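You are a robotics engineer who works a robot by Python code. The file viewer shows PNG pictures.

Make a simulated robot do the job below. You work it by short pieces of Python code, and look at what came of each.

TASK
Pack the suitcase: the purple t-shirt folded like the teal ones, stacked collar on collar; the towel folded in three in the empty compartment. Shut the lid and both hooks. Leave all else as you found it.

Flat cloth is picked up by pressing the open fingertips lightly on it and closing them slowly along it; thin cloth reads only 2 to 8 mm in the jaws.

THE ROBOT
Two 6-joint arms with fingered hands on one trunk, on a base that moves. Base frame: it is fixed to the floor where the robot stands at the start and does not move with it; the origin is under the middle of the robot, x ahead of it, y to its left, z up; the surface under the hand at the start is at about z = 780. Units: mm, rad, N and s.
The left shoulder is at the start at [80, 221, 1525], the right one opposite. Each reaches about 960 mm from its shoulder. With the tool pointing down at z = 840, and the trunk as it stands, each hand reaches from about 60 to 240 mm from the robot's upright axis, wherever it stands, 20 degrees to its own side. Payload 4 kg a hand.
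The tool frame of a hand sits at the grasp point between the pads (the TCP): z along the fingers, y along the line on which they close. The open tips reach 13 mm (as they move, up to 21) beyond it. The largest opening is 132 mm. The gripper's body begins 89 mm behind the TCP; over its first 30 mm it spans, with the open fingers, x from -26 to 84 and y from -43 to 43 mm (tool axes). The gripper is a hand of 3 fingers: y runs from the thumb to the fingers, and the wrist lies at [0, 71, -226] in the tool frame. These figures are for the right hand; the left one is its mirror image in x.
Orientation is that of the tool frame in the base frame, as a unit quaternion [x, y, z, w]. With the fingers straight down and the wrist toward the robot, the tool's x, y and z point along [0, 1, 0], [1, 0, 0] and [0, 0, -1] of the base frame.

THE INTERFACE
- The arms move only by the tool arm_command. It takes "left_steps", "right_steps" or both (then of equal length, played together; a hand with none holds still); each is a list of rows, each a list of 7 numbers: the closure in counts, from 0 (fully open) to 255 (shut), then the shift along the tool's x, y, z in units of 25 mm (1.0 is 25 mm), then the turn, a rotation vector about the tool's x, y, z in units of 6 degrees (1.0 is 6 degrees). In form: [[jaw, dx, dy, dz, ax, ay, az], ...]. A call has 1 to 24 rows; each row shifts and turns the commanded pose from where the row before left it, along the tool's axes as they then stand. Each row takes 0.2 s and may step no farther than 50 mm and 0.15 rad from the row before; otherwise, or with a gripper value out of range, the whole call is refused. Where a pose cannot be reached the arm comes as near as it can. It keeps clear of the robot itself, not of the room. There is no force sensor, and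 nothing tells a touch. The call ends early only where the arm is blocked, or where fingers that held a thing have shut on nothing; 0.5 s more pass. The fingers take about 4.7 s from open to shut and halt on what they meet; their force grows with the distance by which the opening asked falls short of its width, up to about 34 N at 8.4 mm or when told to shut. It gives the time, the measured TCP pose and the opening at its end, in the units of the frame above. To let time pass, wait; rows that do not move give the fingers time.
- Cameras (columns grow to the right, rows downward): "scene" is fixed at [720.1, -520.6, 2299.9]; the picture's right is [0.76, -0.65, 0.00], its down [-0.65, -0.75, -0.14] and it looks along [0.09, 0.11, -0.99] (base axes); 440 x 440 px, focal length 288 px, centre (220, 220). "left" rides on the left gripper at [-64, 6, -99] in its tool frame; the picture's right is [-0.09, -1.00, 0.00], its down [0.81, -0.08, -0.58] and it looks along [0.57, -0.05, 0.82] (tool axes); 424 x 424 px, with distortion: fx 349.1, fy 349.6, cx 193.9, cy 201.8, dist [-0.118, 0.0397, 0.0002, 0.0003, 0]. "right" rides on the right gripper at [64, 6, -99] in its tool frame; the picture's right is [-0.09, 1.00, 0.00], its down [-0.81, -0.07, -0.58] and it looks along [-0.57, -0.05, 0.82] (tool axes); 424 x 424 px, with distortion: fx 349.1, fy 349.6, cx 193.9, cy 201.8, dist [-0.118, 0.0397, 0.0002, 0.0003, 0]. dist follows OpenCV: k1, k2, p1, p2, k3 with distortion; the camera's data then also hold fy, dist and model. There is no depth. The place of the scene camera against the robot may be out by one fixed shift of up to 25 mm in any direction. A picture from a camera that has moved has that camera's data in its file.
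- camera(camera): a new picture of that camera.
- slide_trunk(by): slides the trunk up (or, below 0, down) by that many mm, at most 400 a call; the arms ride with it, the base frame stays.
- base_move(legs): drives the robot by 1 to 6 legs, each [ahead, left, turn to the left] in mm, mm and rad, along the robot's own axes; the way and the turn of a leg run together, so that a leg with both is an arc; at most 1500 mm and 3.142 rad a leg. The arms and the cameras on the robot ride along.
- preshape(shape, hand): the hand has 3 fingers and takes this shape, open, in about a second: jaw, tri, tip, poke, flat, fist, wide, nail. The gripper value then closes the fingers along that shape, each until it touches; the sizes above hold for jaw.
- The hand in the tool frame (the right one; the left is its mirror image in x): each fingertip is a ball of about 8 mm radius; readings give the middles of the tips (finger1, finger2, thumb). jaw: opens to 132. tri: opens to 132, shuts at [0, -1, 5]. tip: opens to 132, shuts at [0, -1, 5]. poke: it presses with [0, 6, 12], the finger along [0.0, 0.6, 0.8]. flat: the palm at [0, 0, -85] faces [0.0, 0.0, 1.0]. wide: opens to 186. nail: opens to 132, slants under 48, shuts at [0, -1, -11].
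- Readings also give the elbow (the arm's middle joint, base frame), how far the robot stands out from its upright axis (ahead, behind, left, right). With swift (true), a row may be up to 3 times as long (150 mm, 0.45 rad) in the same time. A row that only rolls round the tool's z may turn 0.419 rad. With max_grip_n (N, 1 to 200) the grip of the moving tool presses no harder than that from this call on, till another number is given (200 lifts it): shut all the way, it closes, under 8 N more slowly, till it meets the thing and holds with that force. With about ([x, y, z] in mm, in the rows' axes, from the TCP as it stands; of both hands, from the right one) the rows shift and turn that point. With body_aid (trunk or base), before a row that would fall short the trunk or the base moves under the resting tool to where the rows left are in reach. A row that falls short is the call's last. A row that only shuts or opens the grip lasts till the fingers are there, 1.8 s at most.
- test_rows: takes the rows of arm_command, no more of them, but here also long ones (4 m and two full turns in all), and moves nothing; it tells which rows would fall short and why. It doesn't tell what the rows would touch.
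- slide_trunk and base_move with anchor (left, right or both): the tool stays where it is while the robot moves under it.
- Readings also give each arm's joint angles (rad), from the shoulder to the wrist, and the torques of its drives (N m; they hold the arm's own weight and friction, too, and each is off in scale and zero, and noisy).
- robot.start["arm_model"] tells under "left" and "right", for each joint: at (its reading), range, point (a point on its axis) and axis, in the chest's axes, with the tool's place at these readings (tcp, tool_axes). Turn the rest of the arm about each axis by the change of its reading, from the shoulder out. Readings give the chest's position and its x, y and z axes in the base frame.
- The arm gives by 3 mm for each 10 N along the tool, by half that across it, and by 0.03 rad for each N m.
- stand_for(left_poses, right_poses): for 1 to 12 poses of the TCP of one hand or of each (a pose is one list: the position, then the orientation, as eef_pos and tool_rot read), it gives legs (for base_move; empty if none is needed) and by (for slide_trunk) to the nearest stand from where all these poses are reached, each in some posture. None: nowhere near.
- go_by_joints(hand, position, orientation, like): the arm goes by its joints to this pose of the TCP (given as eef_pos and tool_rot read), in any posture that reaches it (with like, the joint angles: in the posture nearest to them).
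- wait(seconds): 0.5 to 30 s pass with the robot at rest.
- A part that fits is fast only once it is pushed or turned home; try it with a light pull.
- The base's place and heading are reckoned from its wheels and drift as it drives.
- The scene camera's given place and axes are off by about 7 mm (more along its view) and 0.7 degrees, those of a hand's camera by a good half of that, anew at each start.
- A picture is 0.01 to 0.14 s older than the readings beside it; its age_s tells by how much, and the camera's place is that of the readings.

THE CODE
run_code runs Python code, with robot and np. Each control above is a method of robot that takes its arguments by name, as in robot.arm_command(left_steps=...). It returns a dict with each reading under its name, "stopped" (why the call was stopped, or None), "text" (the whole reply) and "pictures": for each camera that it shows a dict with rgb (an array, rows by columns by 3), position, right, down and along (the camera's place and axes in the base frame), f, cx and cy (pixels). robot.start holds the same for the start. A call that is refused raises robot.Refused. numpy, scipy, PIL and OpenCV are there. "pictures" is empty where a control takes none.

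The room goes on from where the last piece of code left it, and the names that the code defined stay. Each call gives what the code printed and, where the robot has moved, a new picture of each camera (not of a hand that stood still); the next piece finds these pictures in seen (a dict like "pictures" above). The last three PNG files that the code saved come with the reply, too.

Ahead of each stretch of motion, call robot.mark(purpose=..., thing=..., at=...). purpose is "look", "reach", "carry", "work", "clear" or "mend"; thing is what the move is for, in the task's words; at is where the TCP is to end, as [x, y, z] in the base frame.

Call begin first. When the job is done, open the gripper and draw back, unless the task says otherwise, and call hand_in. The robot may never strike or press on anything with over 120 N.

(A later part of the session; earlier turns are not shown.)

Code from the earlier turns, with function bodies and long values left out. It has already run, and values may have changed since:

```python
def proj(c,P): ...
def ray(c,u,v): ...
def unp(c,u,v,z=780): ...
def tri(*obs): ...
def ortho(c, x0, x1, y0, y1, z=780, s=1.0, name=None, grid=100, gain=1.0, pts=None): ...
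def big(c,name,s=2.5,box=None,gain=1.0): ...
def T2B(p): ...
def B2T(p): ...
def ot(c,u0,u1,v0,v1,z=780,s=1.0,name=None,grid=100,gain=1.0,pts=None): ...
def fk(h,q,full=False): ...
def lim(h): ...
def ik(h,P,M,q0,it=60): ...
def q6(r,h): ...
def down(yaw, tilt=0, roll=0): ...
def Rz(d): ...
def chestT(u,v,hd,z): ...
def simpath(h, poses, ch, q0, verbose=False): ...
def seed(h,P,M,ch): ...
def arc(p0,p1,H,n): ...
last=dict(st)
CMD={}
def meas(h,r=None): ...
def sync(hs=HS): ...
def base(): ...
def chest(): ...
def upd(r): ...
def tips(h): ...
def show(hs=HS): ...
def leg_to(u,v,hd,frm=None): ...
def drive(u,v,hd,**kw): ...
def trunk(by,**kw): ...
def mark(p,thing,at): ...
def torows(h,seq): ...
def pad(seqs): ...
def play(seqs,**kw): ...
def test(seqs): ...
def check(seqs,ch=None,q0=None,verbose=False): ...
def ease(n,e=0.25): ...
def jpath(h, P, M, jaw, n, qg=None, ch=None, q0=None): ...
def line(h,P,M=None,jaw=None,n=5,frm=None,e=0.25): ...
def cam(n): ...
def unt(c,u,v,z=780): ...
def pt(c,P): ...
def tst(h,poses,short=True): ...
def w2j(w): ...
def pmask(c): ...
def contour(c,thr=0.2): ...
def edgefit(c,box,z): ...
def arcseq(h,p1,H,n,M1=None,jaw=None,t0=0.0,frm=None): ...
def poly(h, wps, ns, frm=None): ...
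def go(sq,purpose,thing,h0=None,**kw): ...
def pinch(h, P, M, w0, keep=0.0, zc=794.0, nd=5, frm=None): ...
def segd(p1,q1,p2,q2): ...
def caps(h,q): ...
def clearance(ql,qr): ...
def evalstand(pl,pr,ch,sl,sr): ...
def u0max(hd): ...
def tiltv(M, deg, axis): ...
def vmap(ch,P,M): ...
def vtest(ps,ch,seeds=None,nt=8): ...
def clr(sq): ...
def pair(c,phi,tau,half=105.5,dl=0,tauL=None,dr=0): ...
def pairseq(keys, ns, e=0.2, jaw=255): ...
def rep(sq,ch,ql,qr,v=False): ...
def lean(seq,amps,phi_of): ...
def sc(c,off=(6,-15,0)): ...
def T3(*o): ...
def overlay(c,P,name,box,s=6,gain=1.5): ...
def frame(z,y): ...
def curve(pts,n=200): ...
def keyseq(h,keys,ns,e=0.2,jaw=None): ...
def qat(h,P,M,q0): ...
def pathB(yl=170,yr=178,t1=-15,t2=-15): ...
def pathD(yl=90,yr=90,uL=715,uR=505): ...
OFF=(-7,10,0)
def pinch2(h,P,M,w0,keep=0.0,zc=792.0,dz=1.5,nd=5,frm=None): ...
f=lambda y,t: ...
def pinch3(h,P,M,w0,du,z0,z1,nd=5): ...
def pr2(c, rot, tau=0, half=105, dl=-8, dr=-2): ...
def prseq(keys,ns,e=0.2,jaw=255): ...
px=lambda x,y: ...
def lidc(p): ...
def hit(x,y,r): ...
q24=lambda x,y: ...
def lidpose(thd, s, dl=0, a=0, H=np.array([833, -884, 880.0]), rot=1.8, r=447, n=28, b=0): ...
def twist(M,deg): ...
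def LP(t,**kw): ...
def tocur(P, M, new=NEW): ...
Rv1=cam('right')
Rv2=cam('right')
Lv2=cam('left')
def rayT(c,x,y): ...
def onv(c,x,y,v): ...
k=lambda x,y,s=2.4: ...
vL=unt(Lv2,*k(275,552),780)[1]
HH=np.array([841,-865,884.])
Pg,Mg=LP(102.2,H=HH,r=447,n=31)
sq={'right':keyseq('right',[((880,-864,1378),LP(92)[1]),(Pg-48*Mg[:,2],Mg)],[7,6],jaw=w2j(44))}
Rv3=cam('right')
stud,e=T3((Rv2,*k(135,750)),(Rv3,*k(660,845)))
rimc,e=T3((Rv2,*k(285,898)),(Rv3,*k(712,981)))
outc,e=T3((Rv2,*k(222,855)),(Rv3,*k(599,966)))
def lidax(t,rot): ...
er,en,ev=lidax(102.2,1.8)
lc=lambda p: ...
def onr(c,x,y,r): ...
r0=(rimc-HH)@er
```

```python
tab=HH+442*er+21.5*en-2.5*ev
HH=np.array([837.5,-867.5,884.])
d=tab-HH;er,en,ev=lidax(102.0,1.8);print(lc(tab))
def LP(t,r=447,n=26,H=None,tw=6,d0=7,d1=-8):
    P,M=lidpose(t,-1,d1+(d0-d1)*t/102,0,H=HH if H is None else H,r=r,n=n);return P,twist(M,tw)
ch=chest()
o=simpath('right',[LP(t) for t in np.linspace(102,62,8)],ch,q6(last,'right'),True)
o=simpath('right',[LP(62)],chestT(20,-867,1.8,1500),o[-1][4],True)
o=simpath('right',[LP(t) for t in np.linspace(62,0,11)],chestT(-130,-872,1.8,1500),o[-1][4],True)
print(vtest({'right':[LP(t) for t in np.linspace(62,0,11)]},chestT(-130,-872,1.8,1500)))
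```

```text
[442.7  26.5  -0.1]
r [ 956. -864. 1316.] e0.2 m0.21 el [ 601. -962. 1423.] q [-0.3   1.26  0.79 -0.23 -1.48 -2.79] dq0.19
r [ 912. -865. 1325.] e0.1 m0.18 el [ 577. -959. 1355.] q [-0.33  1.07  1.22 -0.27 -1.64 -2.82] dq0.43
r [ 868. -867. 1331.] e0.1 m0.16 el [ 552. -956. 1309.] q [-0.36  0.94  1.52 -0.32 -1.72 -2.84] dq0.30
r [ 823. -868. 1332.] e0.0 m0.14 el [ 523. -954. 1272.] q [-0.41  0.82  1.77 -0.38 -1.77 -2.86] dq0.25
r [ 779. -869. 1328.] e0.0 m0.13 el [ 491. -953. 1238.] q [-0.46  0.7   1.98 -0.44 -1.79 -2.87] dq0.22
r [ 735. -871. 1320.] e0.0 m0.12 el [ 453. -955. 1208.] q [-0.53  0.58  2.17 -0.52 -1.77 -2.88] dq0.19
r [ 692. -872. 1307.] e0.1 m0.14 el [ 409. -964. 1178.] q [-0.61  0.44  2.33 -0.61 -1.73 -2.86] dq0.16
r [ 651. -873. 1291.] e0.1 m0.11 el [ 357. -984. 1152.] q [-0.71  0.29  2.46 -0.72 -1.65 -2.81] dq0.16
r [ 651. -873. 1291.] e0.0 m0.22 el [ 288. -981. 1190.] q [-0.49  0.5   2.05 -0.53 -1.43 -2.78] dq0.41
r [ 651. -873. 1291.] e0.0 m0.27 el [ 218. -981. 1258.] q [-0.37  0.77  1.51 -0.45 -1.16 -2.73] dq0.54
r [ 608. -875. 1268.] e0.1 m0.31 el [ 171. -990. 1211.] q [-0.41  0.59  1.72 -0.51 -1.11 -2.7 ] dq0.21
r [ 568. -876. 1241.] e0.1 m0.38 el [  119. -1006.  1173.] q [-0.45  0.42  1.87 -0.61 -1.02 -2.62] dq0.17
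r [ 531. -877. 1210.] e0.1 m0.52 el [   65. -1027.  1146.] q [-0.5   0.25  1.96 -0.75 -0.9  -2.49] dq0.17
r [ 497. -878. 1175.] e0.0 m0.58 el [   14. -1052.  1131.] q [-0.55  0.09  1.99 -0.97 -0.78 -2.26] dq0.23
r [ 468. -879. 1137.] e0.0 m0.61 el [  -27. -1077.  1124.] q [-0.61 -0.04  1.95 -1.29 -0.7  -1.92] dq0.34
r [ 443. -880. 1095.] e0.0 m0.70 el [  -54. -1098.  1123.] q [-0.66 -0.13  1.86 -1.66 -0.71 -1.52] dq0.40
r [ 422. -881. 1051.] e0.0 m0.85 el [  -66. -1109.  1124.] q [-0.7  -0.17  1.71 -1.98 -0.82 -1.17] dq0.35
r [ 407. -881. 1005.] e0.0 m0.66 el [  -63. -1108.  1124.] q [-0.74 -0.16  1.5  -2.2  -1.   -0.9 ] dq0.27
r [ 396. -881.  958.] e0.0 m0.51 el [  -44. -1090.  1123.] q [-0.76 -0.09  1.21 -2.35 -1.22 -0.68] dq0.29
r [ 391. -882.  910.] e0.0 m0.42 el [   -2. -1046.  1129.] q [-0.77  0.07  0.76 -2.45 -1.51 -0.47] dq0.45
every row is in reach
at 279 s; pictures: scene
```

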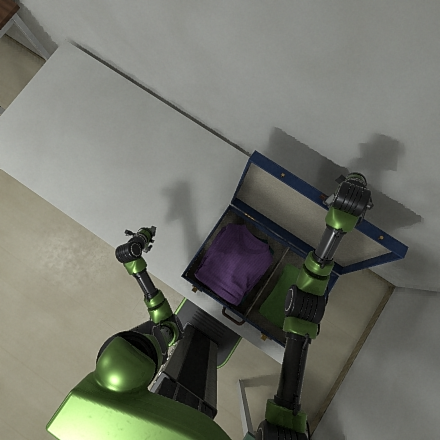

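```python
s=line('right',*LP(102,r=450,n=26.5),w2j(26),6)
s+=[s[-1]]
s+=line('right',*LP(102,r=446,n=26.5),255,6,frm=s[-1],e=0);s+=[s[-1]]*2
sq={'right':s};check(sq)
r=go(sq,'reach','lid')
big(cam('right'),'r.png',2.4,None,1.4)
```

```text
right n 15 err 0.2 margin 0.21 elbow z 1419 maxdq 0.05 step 9 mm 0.028 rad qend [-0.3   1.26  0.78 -0.23 -1.48 -2.79]
t 283.0 base [ 166.4  -862.66    1.79] chest z 1500.5
right P [ 956.4  -862.32 1317.4 ] cmd-P [-0.31 -1.45 -2.66] z [-0.09 -0.   -1.  ] yaw 176.0 w 16.2 jaw 255
   tips [[12.0, 10.7, 1.9], [-12.3, 12.8, 3.7], [-0.2, -9.1, 0.2]] q [-0.29  1.25  0.81 -0.23 -1.5  -2.8 ] tq [-0.56 22.19  5.17  0.03  0.53 -0.1 ]
at 283 s; pictures: scene, right, r.png
```

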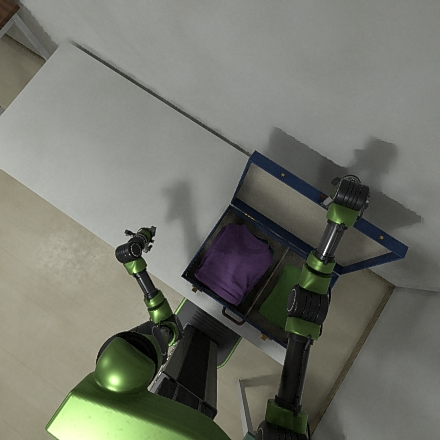

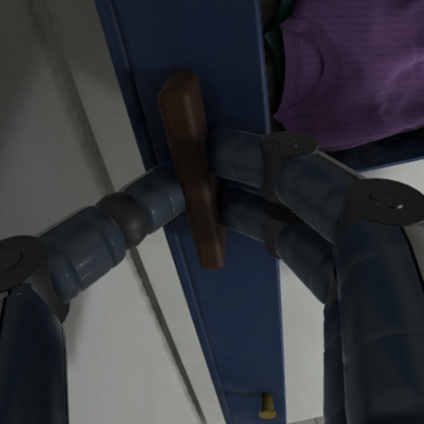

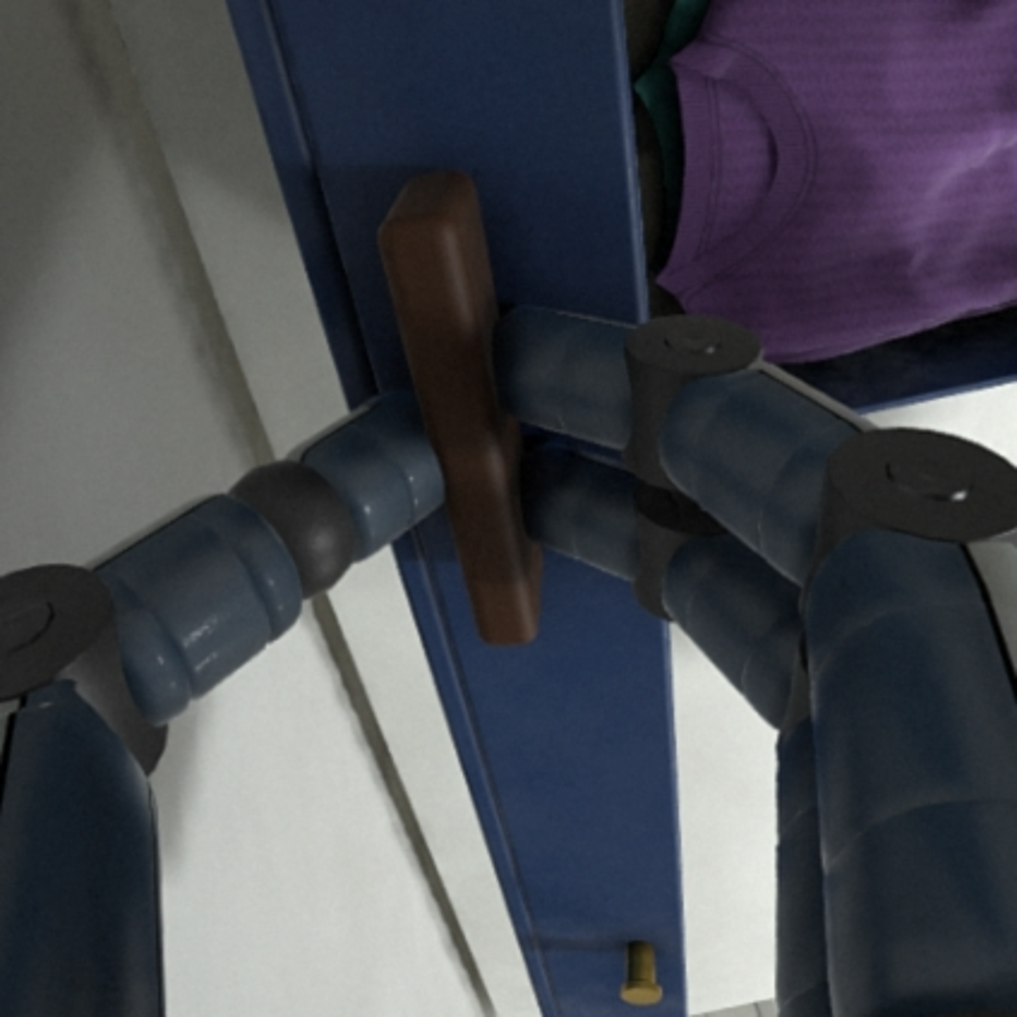

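```python
def arc(t0,t1,n,r0=447.5,r1=447.5,**kw): return [(*LP(t0+(t1-t0)*s,r=r0+(r1-r0)*s,n=26.5,**kw),255) for s in ease(n,0.2)]
sq={'right':arc(102,63,18,447,447.5)};check(sq)
r=go(sq,'work','lid')
big(cam('right'),'r.png',2.4,None,1.4)
```

```text
right n 18 err 0.2 margin 0.12 elbow z 1157 maxdq 0.16 step 20 mm 0.038 rad qend [-0.69  0.32  2.44 -0.7  -1.67 -2.83]
t 287.0 base [ 166.4  -862.66    1.9 ] chest z 1500.5
right P [ 656.59 -872.36 1296.4 ] cmd-P [ 1.45 -0.78 -1.64] z [ 0.47  0.02 -0.88] yaw 175.4 w 16.1 jaw 255
   tips [[12.0, 10.7, 1.9], [-12.3, 12.8, 3.7], [-0.2, -9.1, 0.2]] q [-0.69  0.32  2.45 -0.7  -1.68 -2.84] tq [ 0.36  9.53  3.26 -0.44  0.94 -0.05]
at 287 s; pictures: scene, right, r.png
```

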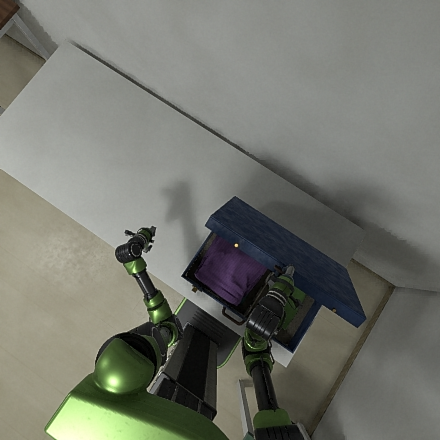

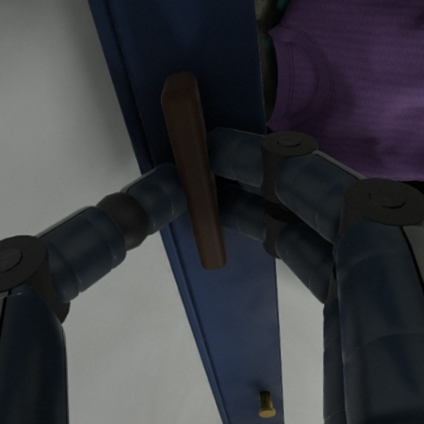

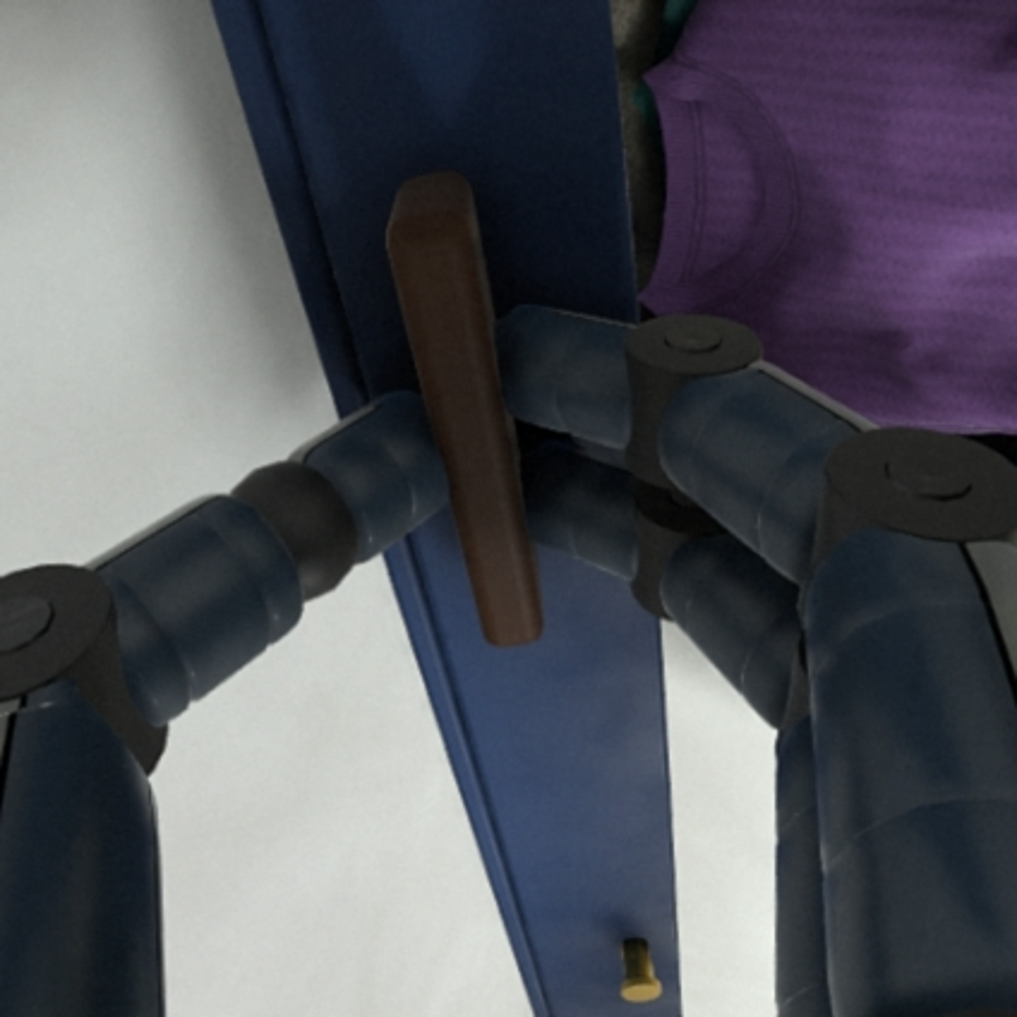

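```python
mark('work','lid',CMD['right'][0])
P_before=CMD['right'][0].copy()
r=drive(-125,-872,1.8,anchor='right'); print(r.get('stopped')); show()
print(P_before)
Rv4=cam('right');big(Rv4,'r.png',2.4,None,1.4);big(cam('left'),'l.png',2,None,1.4)
```

```text
None
t 293.2 base [-118.17 -870.27    2.88] chest z 1500.5
left P [ 162.27 -364.21  980.3 ] cmd-P [0. 0. 0.] z [ 0.  0. -1.] yaw -167.3 w 35.6 jaw 186
   tips [[-12.0, 26.2, 6.0], [12.6, 26.7, 5.3], [0.3, -26.2, 3.5]] q [ 1.04 -0.19  2.11  0.51 -1.44  2.34] tq [ 0.48  6.4   8.85  0.28  0.39 -0.09]
right P [ 662.4 -864.6 1297. ] cmd-P [0. 0. 0.] z [ 0.47  0.02 -0.88] yaw 175.6 w 16.0 jaw 255
   tips [[12.0, 10.7, 1.9], [-12.3, 12.8, 3.7], [-0.2, -9.1, 0.2]] q [-0.36  0.78  1.53 -0.43 -1.19 -2.75] tq [-3.9  18.58  4.2   1.31  1.37  0.63]
[ 658.04 -873.14 1294.76]
at 293 s; pictures: scene, right, left, r.png, l.png
```

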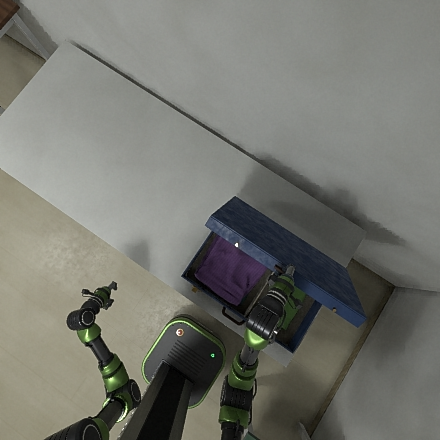

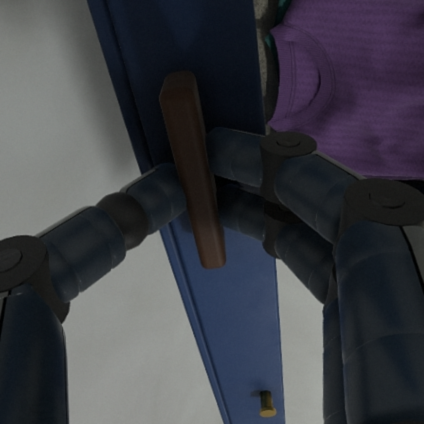

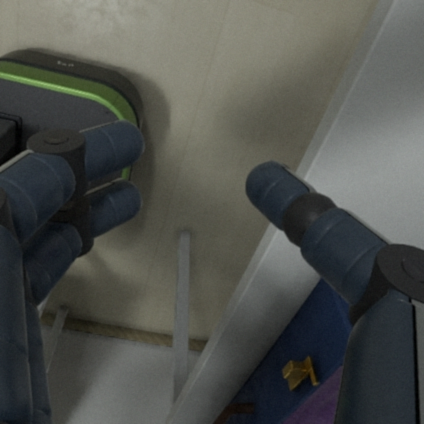

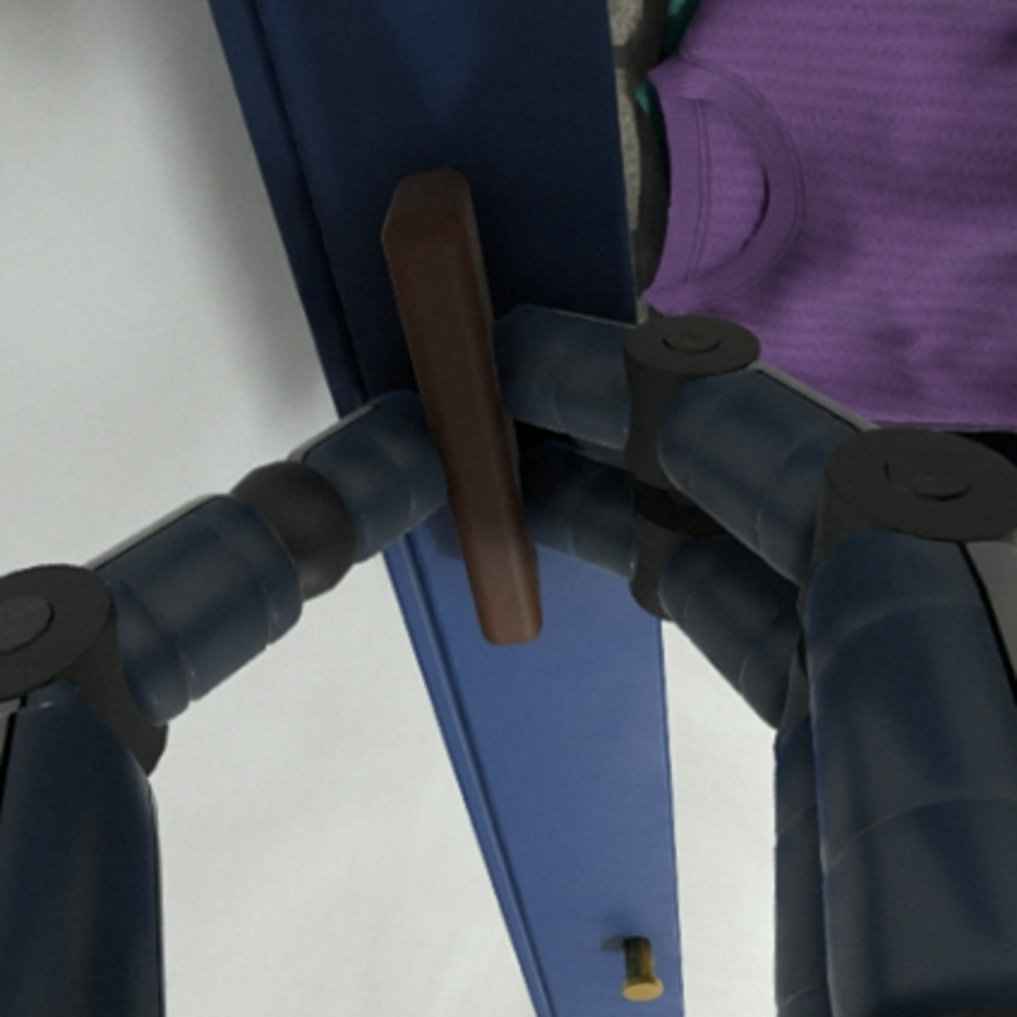

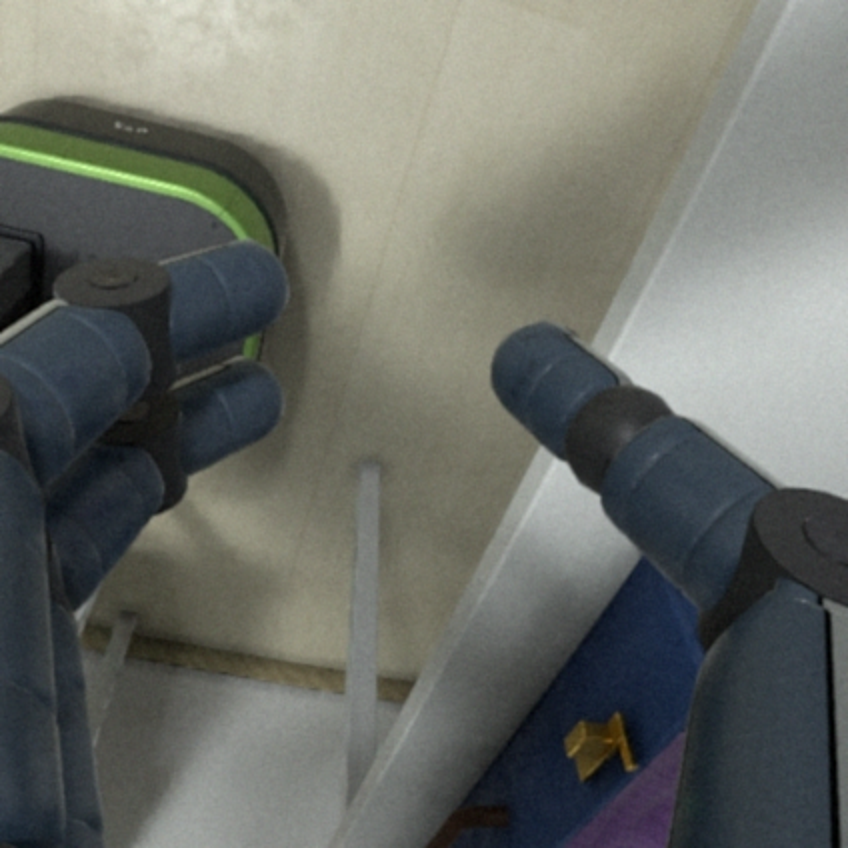

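```python
t=robot.test_rows(right_steps=[[255,0,0,0,0,0,0]])['text'];print(t)
P,M=meas('right');print([T2B(P+M@np.array(x)).round(1) for x in last['right_fingertips']])
Lv4=cam('left')
k2=lambda x,y:k(x,y,2)
print('foot',unt(Lv4,*k2(643,555),780),unt(Lv4,*k2(432,845),780));print('rim',unt(Lv4,*k2(686,730),884),unt(Lv4,*k2(565,845),884))
big(Lv4,'l.png',12,(265,340,345,410),1.8)
ot(sc(cam('scene'),OFF),330,560,-1250,-500,884,1.5,'o1.png',50,1.4)
```

```text
every row is in reach
right fingertips at the last pose, as now bent (base frame): [[858.0, -675.0, 1289.0], [852.0, -652.0, 1288.0], [871.0, -660.0, 1301.0]]
[array([ 857.7, -676.9, 1289.7]), array([ 851.6, -653.2, 1288.3]), array([ 871.5, -662. , 1301.1])]
foot [ 396.4  -562.85  780.  ] [  420.04 -1008.72   780.  ]
rim [ 405.11 -587.93  884.  ] [ 409.82 -739.68  884.  ]
at 293 s; pictures: scene, l.png, o1.png
```

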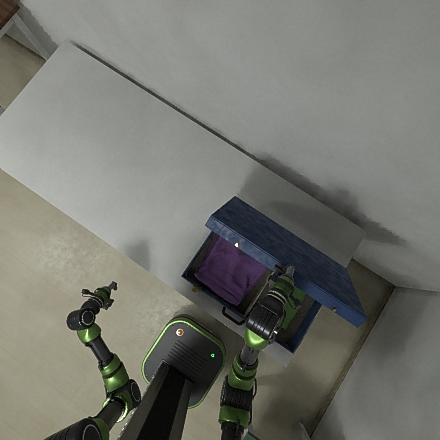

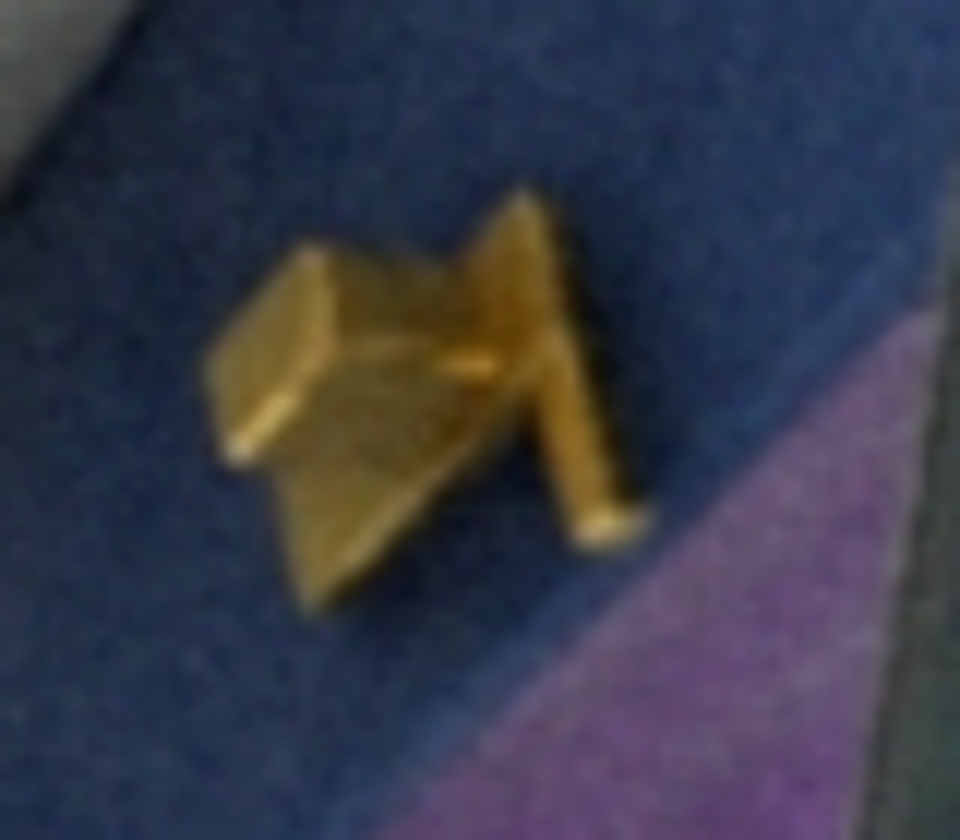

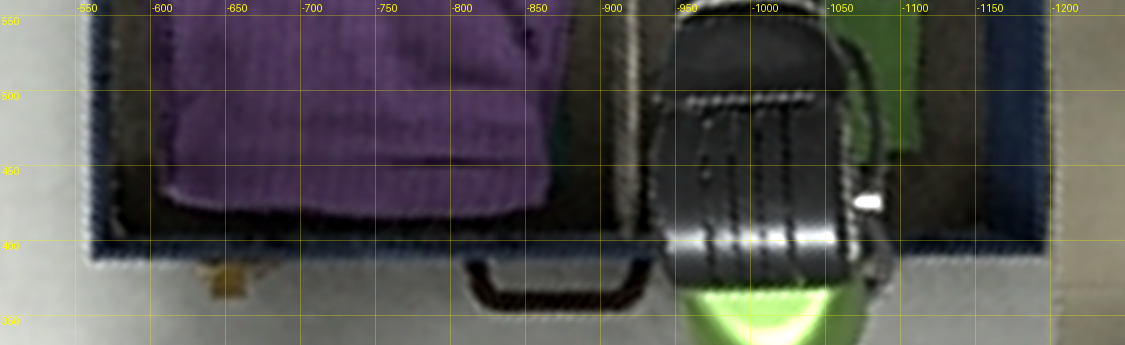

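```python
HH=np.array([843.8,-857.5,884.])
def LP(t,r=447,n=26,H=None,tw=6.6,d0=7,d1=-8):
    P,M=lidpose(t,-1,d1+(d0-d1)*t/102,0,H=HH if H is None else H,rot=2.4,r=r,n=n);return P,twist(M,tw)
print(LP(63,r=448.5,n=26.5)[0],CMD['right'][0])
sq={'right':arc(63,2.5,24,448.5,448)};check(sq)
r=go(sq,'work','lid')
Rv5=cam('right');Lv5=cam('left');big(Rv5,'r.png',2.4,None,1.6);big(Lv5,'l.png',5,(224,260,424,424),1.8)
```

```text
[ 663.95 -865.04 1295.65] [ 662.4 -864.6 1297. ]
right n 24 err 0.1 margin 0.27 elbow z 1123 maxdq 0.19 step 24 mm 0.045 rad qend [-0.78 -0.03  1.   -2.4  -1.38 -0.56]
t 298.5 base [-118.05 -870.2     2.88] chest z 1500.4
right P [ 394.68 -875.38  928.6 ] cmd-P [ 3.09 -0.81  1.42] z [ 0.98  0.04 -0.18] yaw 151.6 w 15.7 jaw 255
   tips [[12.0, 10.7, 1.9], [-12.3, 12.8, 3.7], [0.0, -8.0, 0.9]] q [-0.79 -0.05  1.02 -2.4  -1.38 -0.58] tq [ 1.2   9.79  7.68 -0.75 -1.38 -0.28]
at 299 s; pictures: scene, right, r.png, l.png
```

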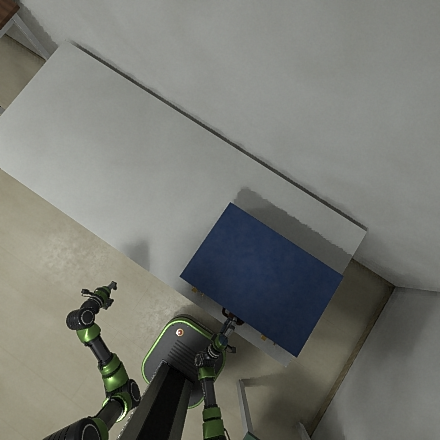

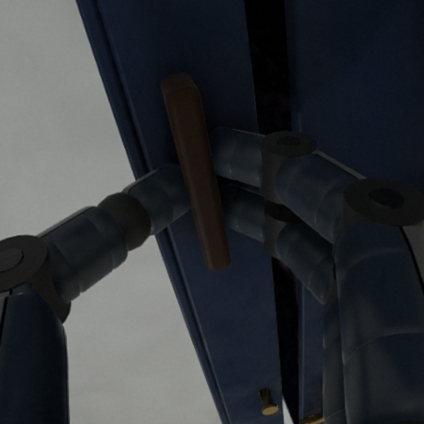

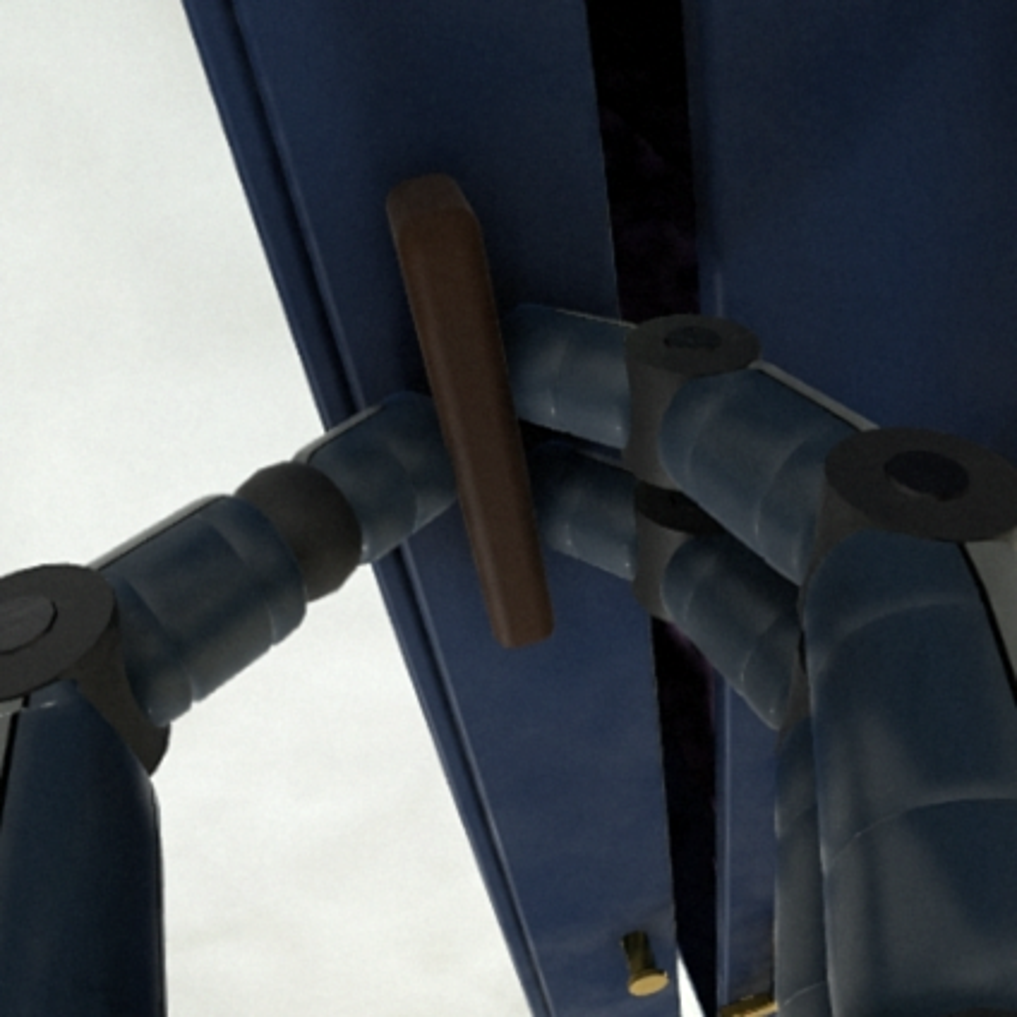

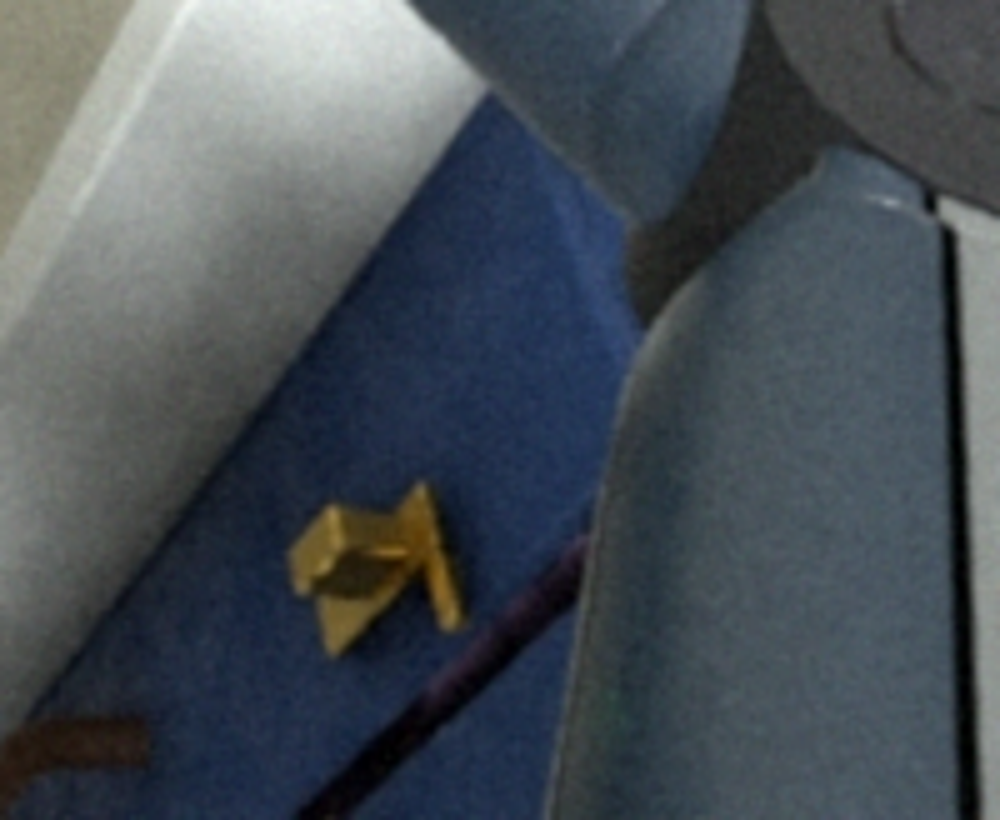

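```python
s=arc(2.5,0.15,4,448,450);s+=[s[-1]]
Pe,Me,_=s[-1]
s+=line('right',Pe+np.array([-2,0,0]),None,w2j(24),4,frm=s[-1],e=0)
s+=line('right',Pe+np.array([-45,-8,8]),None,w2j(30),4,frm=s[-1])
sq={'right':s};check(sq)
r=go(sq,'work','lid')
Rv6=cam('right');Lv6=cam('left');big(Rv6,'r.png',2.4,None,1.6);big(Lv6,'l.png',5,(224,260,424,424),1.8)
```

```text
right n 13 err 0.2 margin 0.43 elbow z 1124 maxdq 0.06 step 14 mm 0.010 rad qend [-0.89 -0.09  0.99 -2.35 -1.52 -0.58]
t 302.0 base [-118.05 -870.2     2.88] chest z 1500.5
right P [ 350.11 -883.31  920.  ] cmd-P [-0.85 -1.03 -0.32] z [ 0.99  0.04 -0.14] yaw 144.2 w 28.7 jaw 198
   tips [[11.4, 22.1, 5.3], [-12.1, 21.5, 5.1], [-0.3, -22.9, 4.5]] q [-0.9  -0.1   1.   -2.35 -1.52 -0.59] tq [-1.38  4.79  4.68 -0.66 -0.67 -0.09]
at 302 s; pictures: scene, right, r.png, l.png
```

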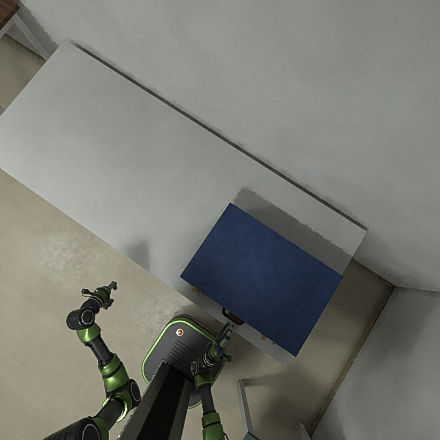

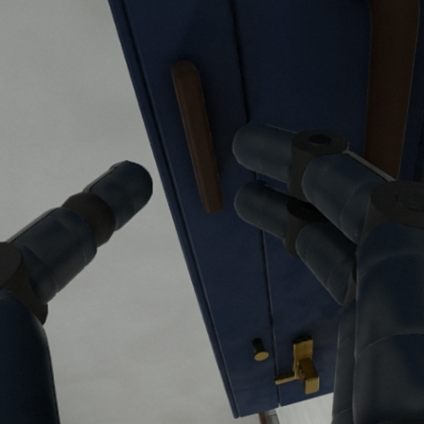

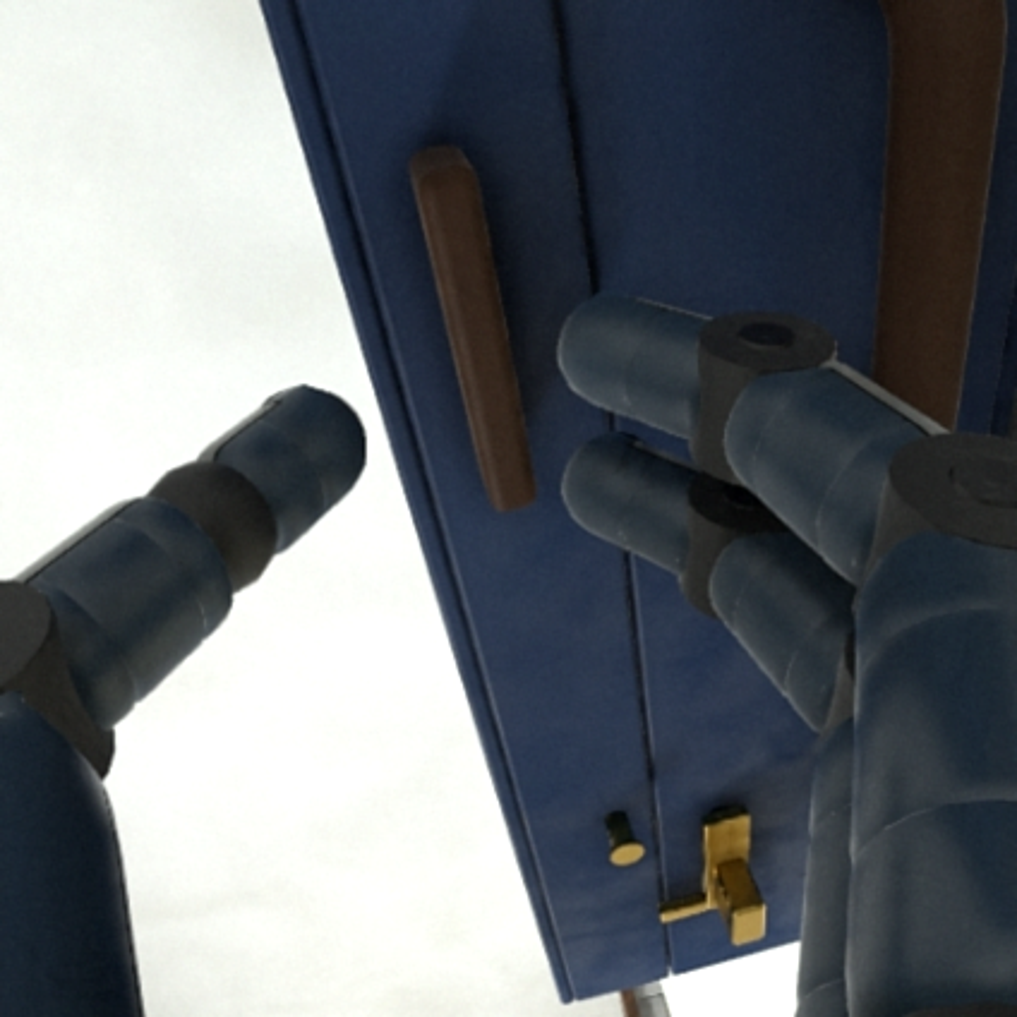

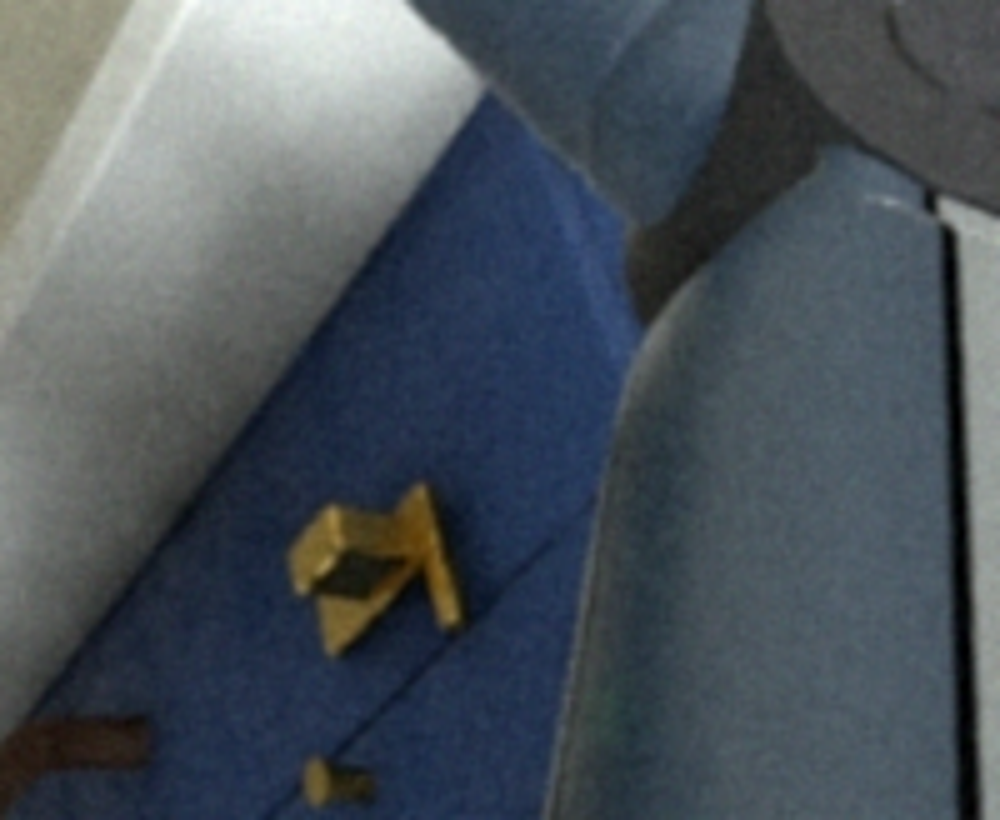

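```python
def avg(n,k_=6):
    cs_=[cam(n) for _ in range(k_)];c=dict(cs_[0]);c['rgb']=np.mean([x['rgb'].astype(float) for x in cs_],0).astype(np.uint8);return c
Rv6=avg('right');Lv6=avg('left')
big(Rv6,'r.png',12,(245,325,330,405),2.0);big(Lv6,'l.png',12,(265,344,345,424),2.0)
```

```text
at 302 s; pictures: r.png, l.png
```

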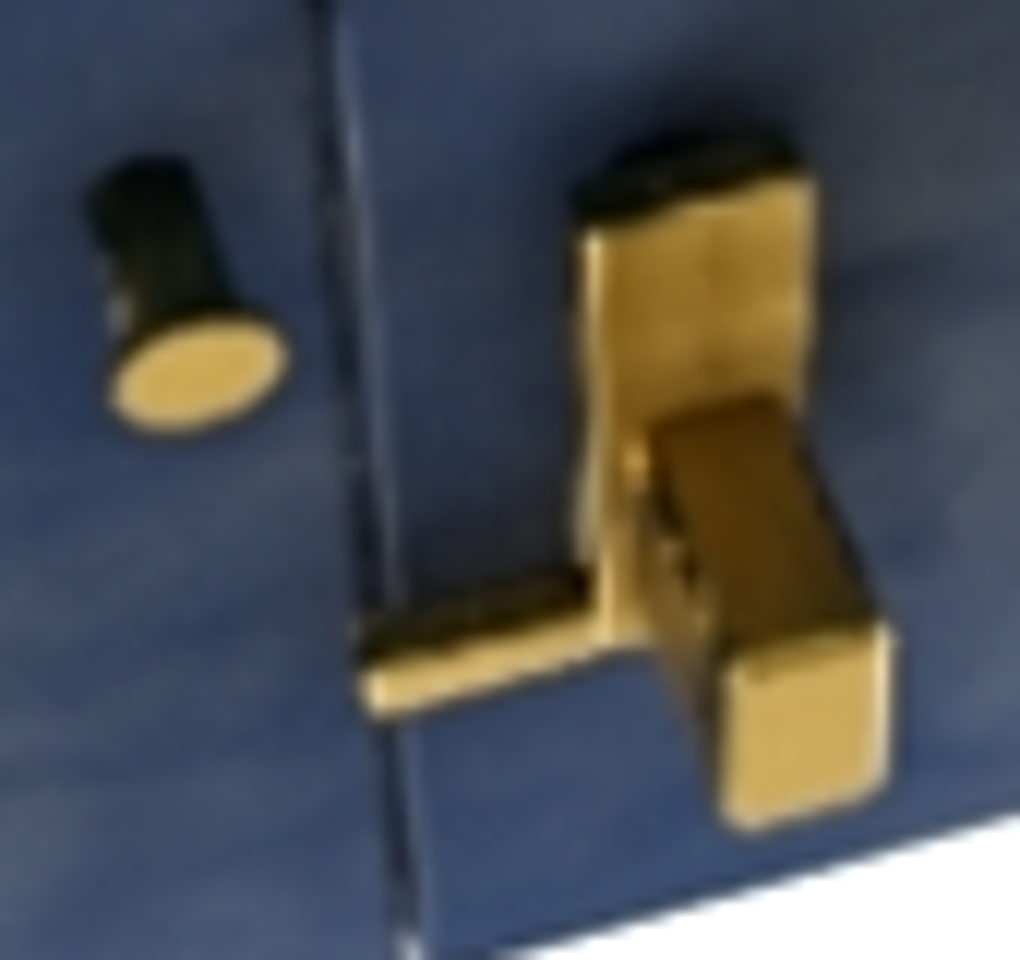

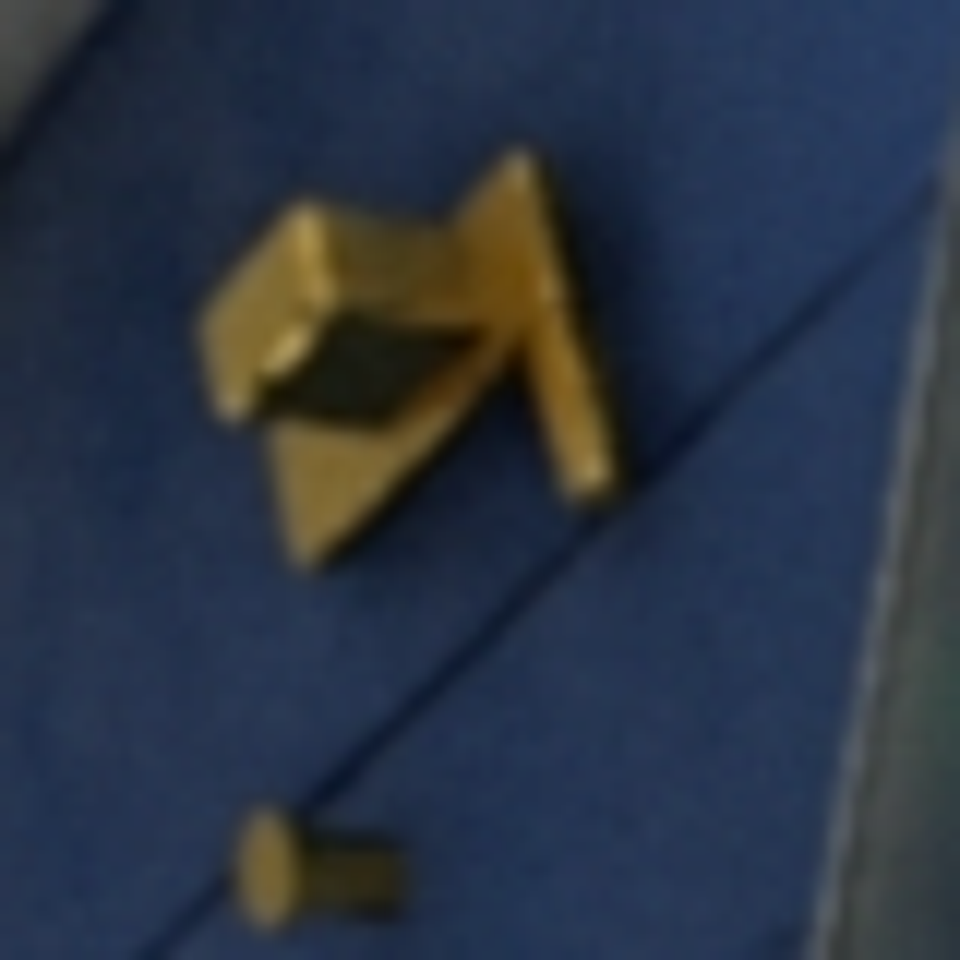

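```python
kr=lambda x,y:(245+(x+.5)/12-.5,325+(y+.5)/12-.5);kl=lambda x,y:(265+(x+.5)/12-.5,344+(y+.5)/12-.5)
pts={'stud head':((198,376),(268,868)),'beak tip':((365,695),(585,495)),'arm root top':((585,228),(305,572)),'knob root-top':((722,665),(232,420)),'knob end-top':((728,832),(338,305)),'knob end-bot':((892,785),(308,200)),'knob root-bot':((890,622),(198,325))}
HK={}
for n_,(a,b) in pts.items():
    p,e=T3((Rv6,*kr(*a)),(Lv6,*kl(*b)));HK[n_]=p;print(n_,p,e)
def onu(c,x,y,u0,v0,rot=2.4):
    n=Rz(rot)@np.array([1.,0,0]);C,d=rayT(c,x,y);return (C+d*((np.array([u0,v0,0])-C)@n)/(d@n)).round(1)
ua,va,_=HK['arm root top']
for n_,a in [('root top',(585,228)),('root bot',(815,178)),('beak root',(600,600)),('beak end',(372,715))]: print(n_,onu(Rv6,*kr(*a),ua,va))
for n_,a in [('end bot',(520,150)),('end top',(555,300)),('root top',(305,572))]: print(n_,onu(Lv6,*kl(*a),ua,va))
for du in [6,8,10]: print('seam',onu(Rv6,*kr(350,460),ua+du,va),onu(Lv6,*kl(600,515),ua+du,va),'stud foot',onu(Rv6,*kr(140,190),ua+du,va),onu(Lv6,*kl(395,875),ua+du,va))
```

```text
stud head [ 388.3 -689.6  898.5] [1.2, 1.2]
beak tip [ 391.8 -628.1  888.8] [1.4, 1.4]
arm root top [ 395.1 -682.2  870. ] [1.1, 1.1]
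knob root-top [ 374.4 -658.2  868.1] [1.2, 1.2]
knob end-top [ 373.1 -634.1  868.3] [0.8, 0.8]
knob end-bot [ 372.9 -635.   856.3] [0.6, 0.6]
knob root-bot [ 373.5 -659.8  856.9] [1.0, 1.0]
root top [ 395.1 -683.4  871.2]
root bot [ 395.1 -681.7  854.9]
beak root [ 393.  -632.3  871.4]
beak end [ 392.7 -624.1  889.6]
end bot [ 392.7 -625.9  852.3]
end top [ 392.8 -626.7  868.1]
root top [ 395.1 -683.   868.6]
seam [ 399.8 -650.6  887.7] [ 399.2 -636.9  884.2] stud foot [ 401.5 -692.   899.7] [ 401.3 -687.4  897.5]
seam [ 401.6 -646.8  887.3] [ 401.3 -639.7  882.6] stud foot [ 403.4 -688.7  899.4] [ 403.5 -690.6  896.1]
seam [ 403.5 -643.1  886.9] [ 403.4 -642.4  881. ] stud foot [ 405.2 -685.5  899.2] [ 405.6 -693.8  894.6]
at 302 s; pictures: none, as the robot has not moved
```

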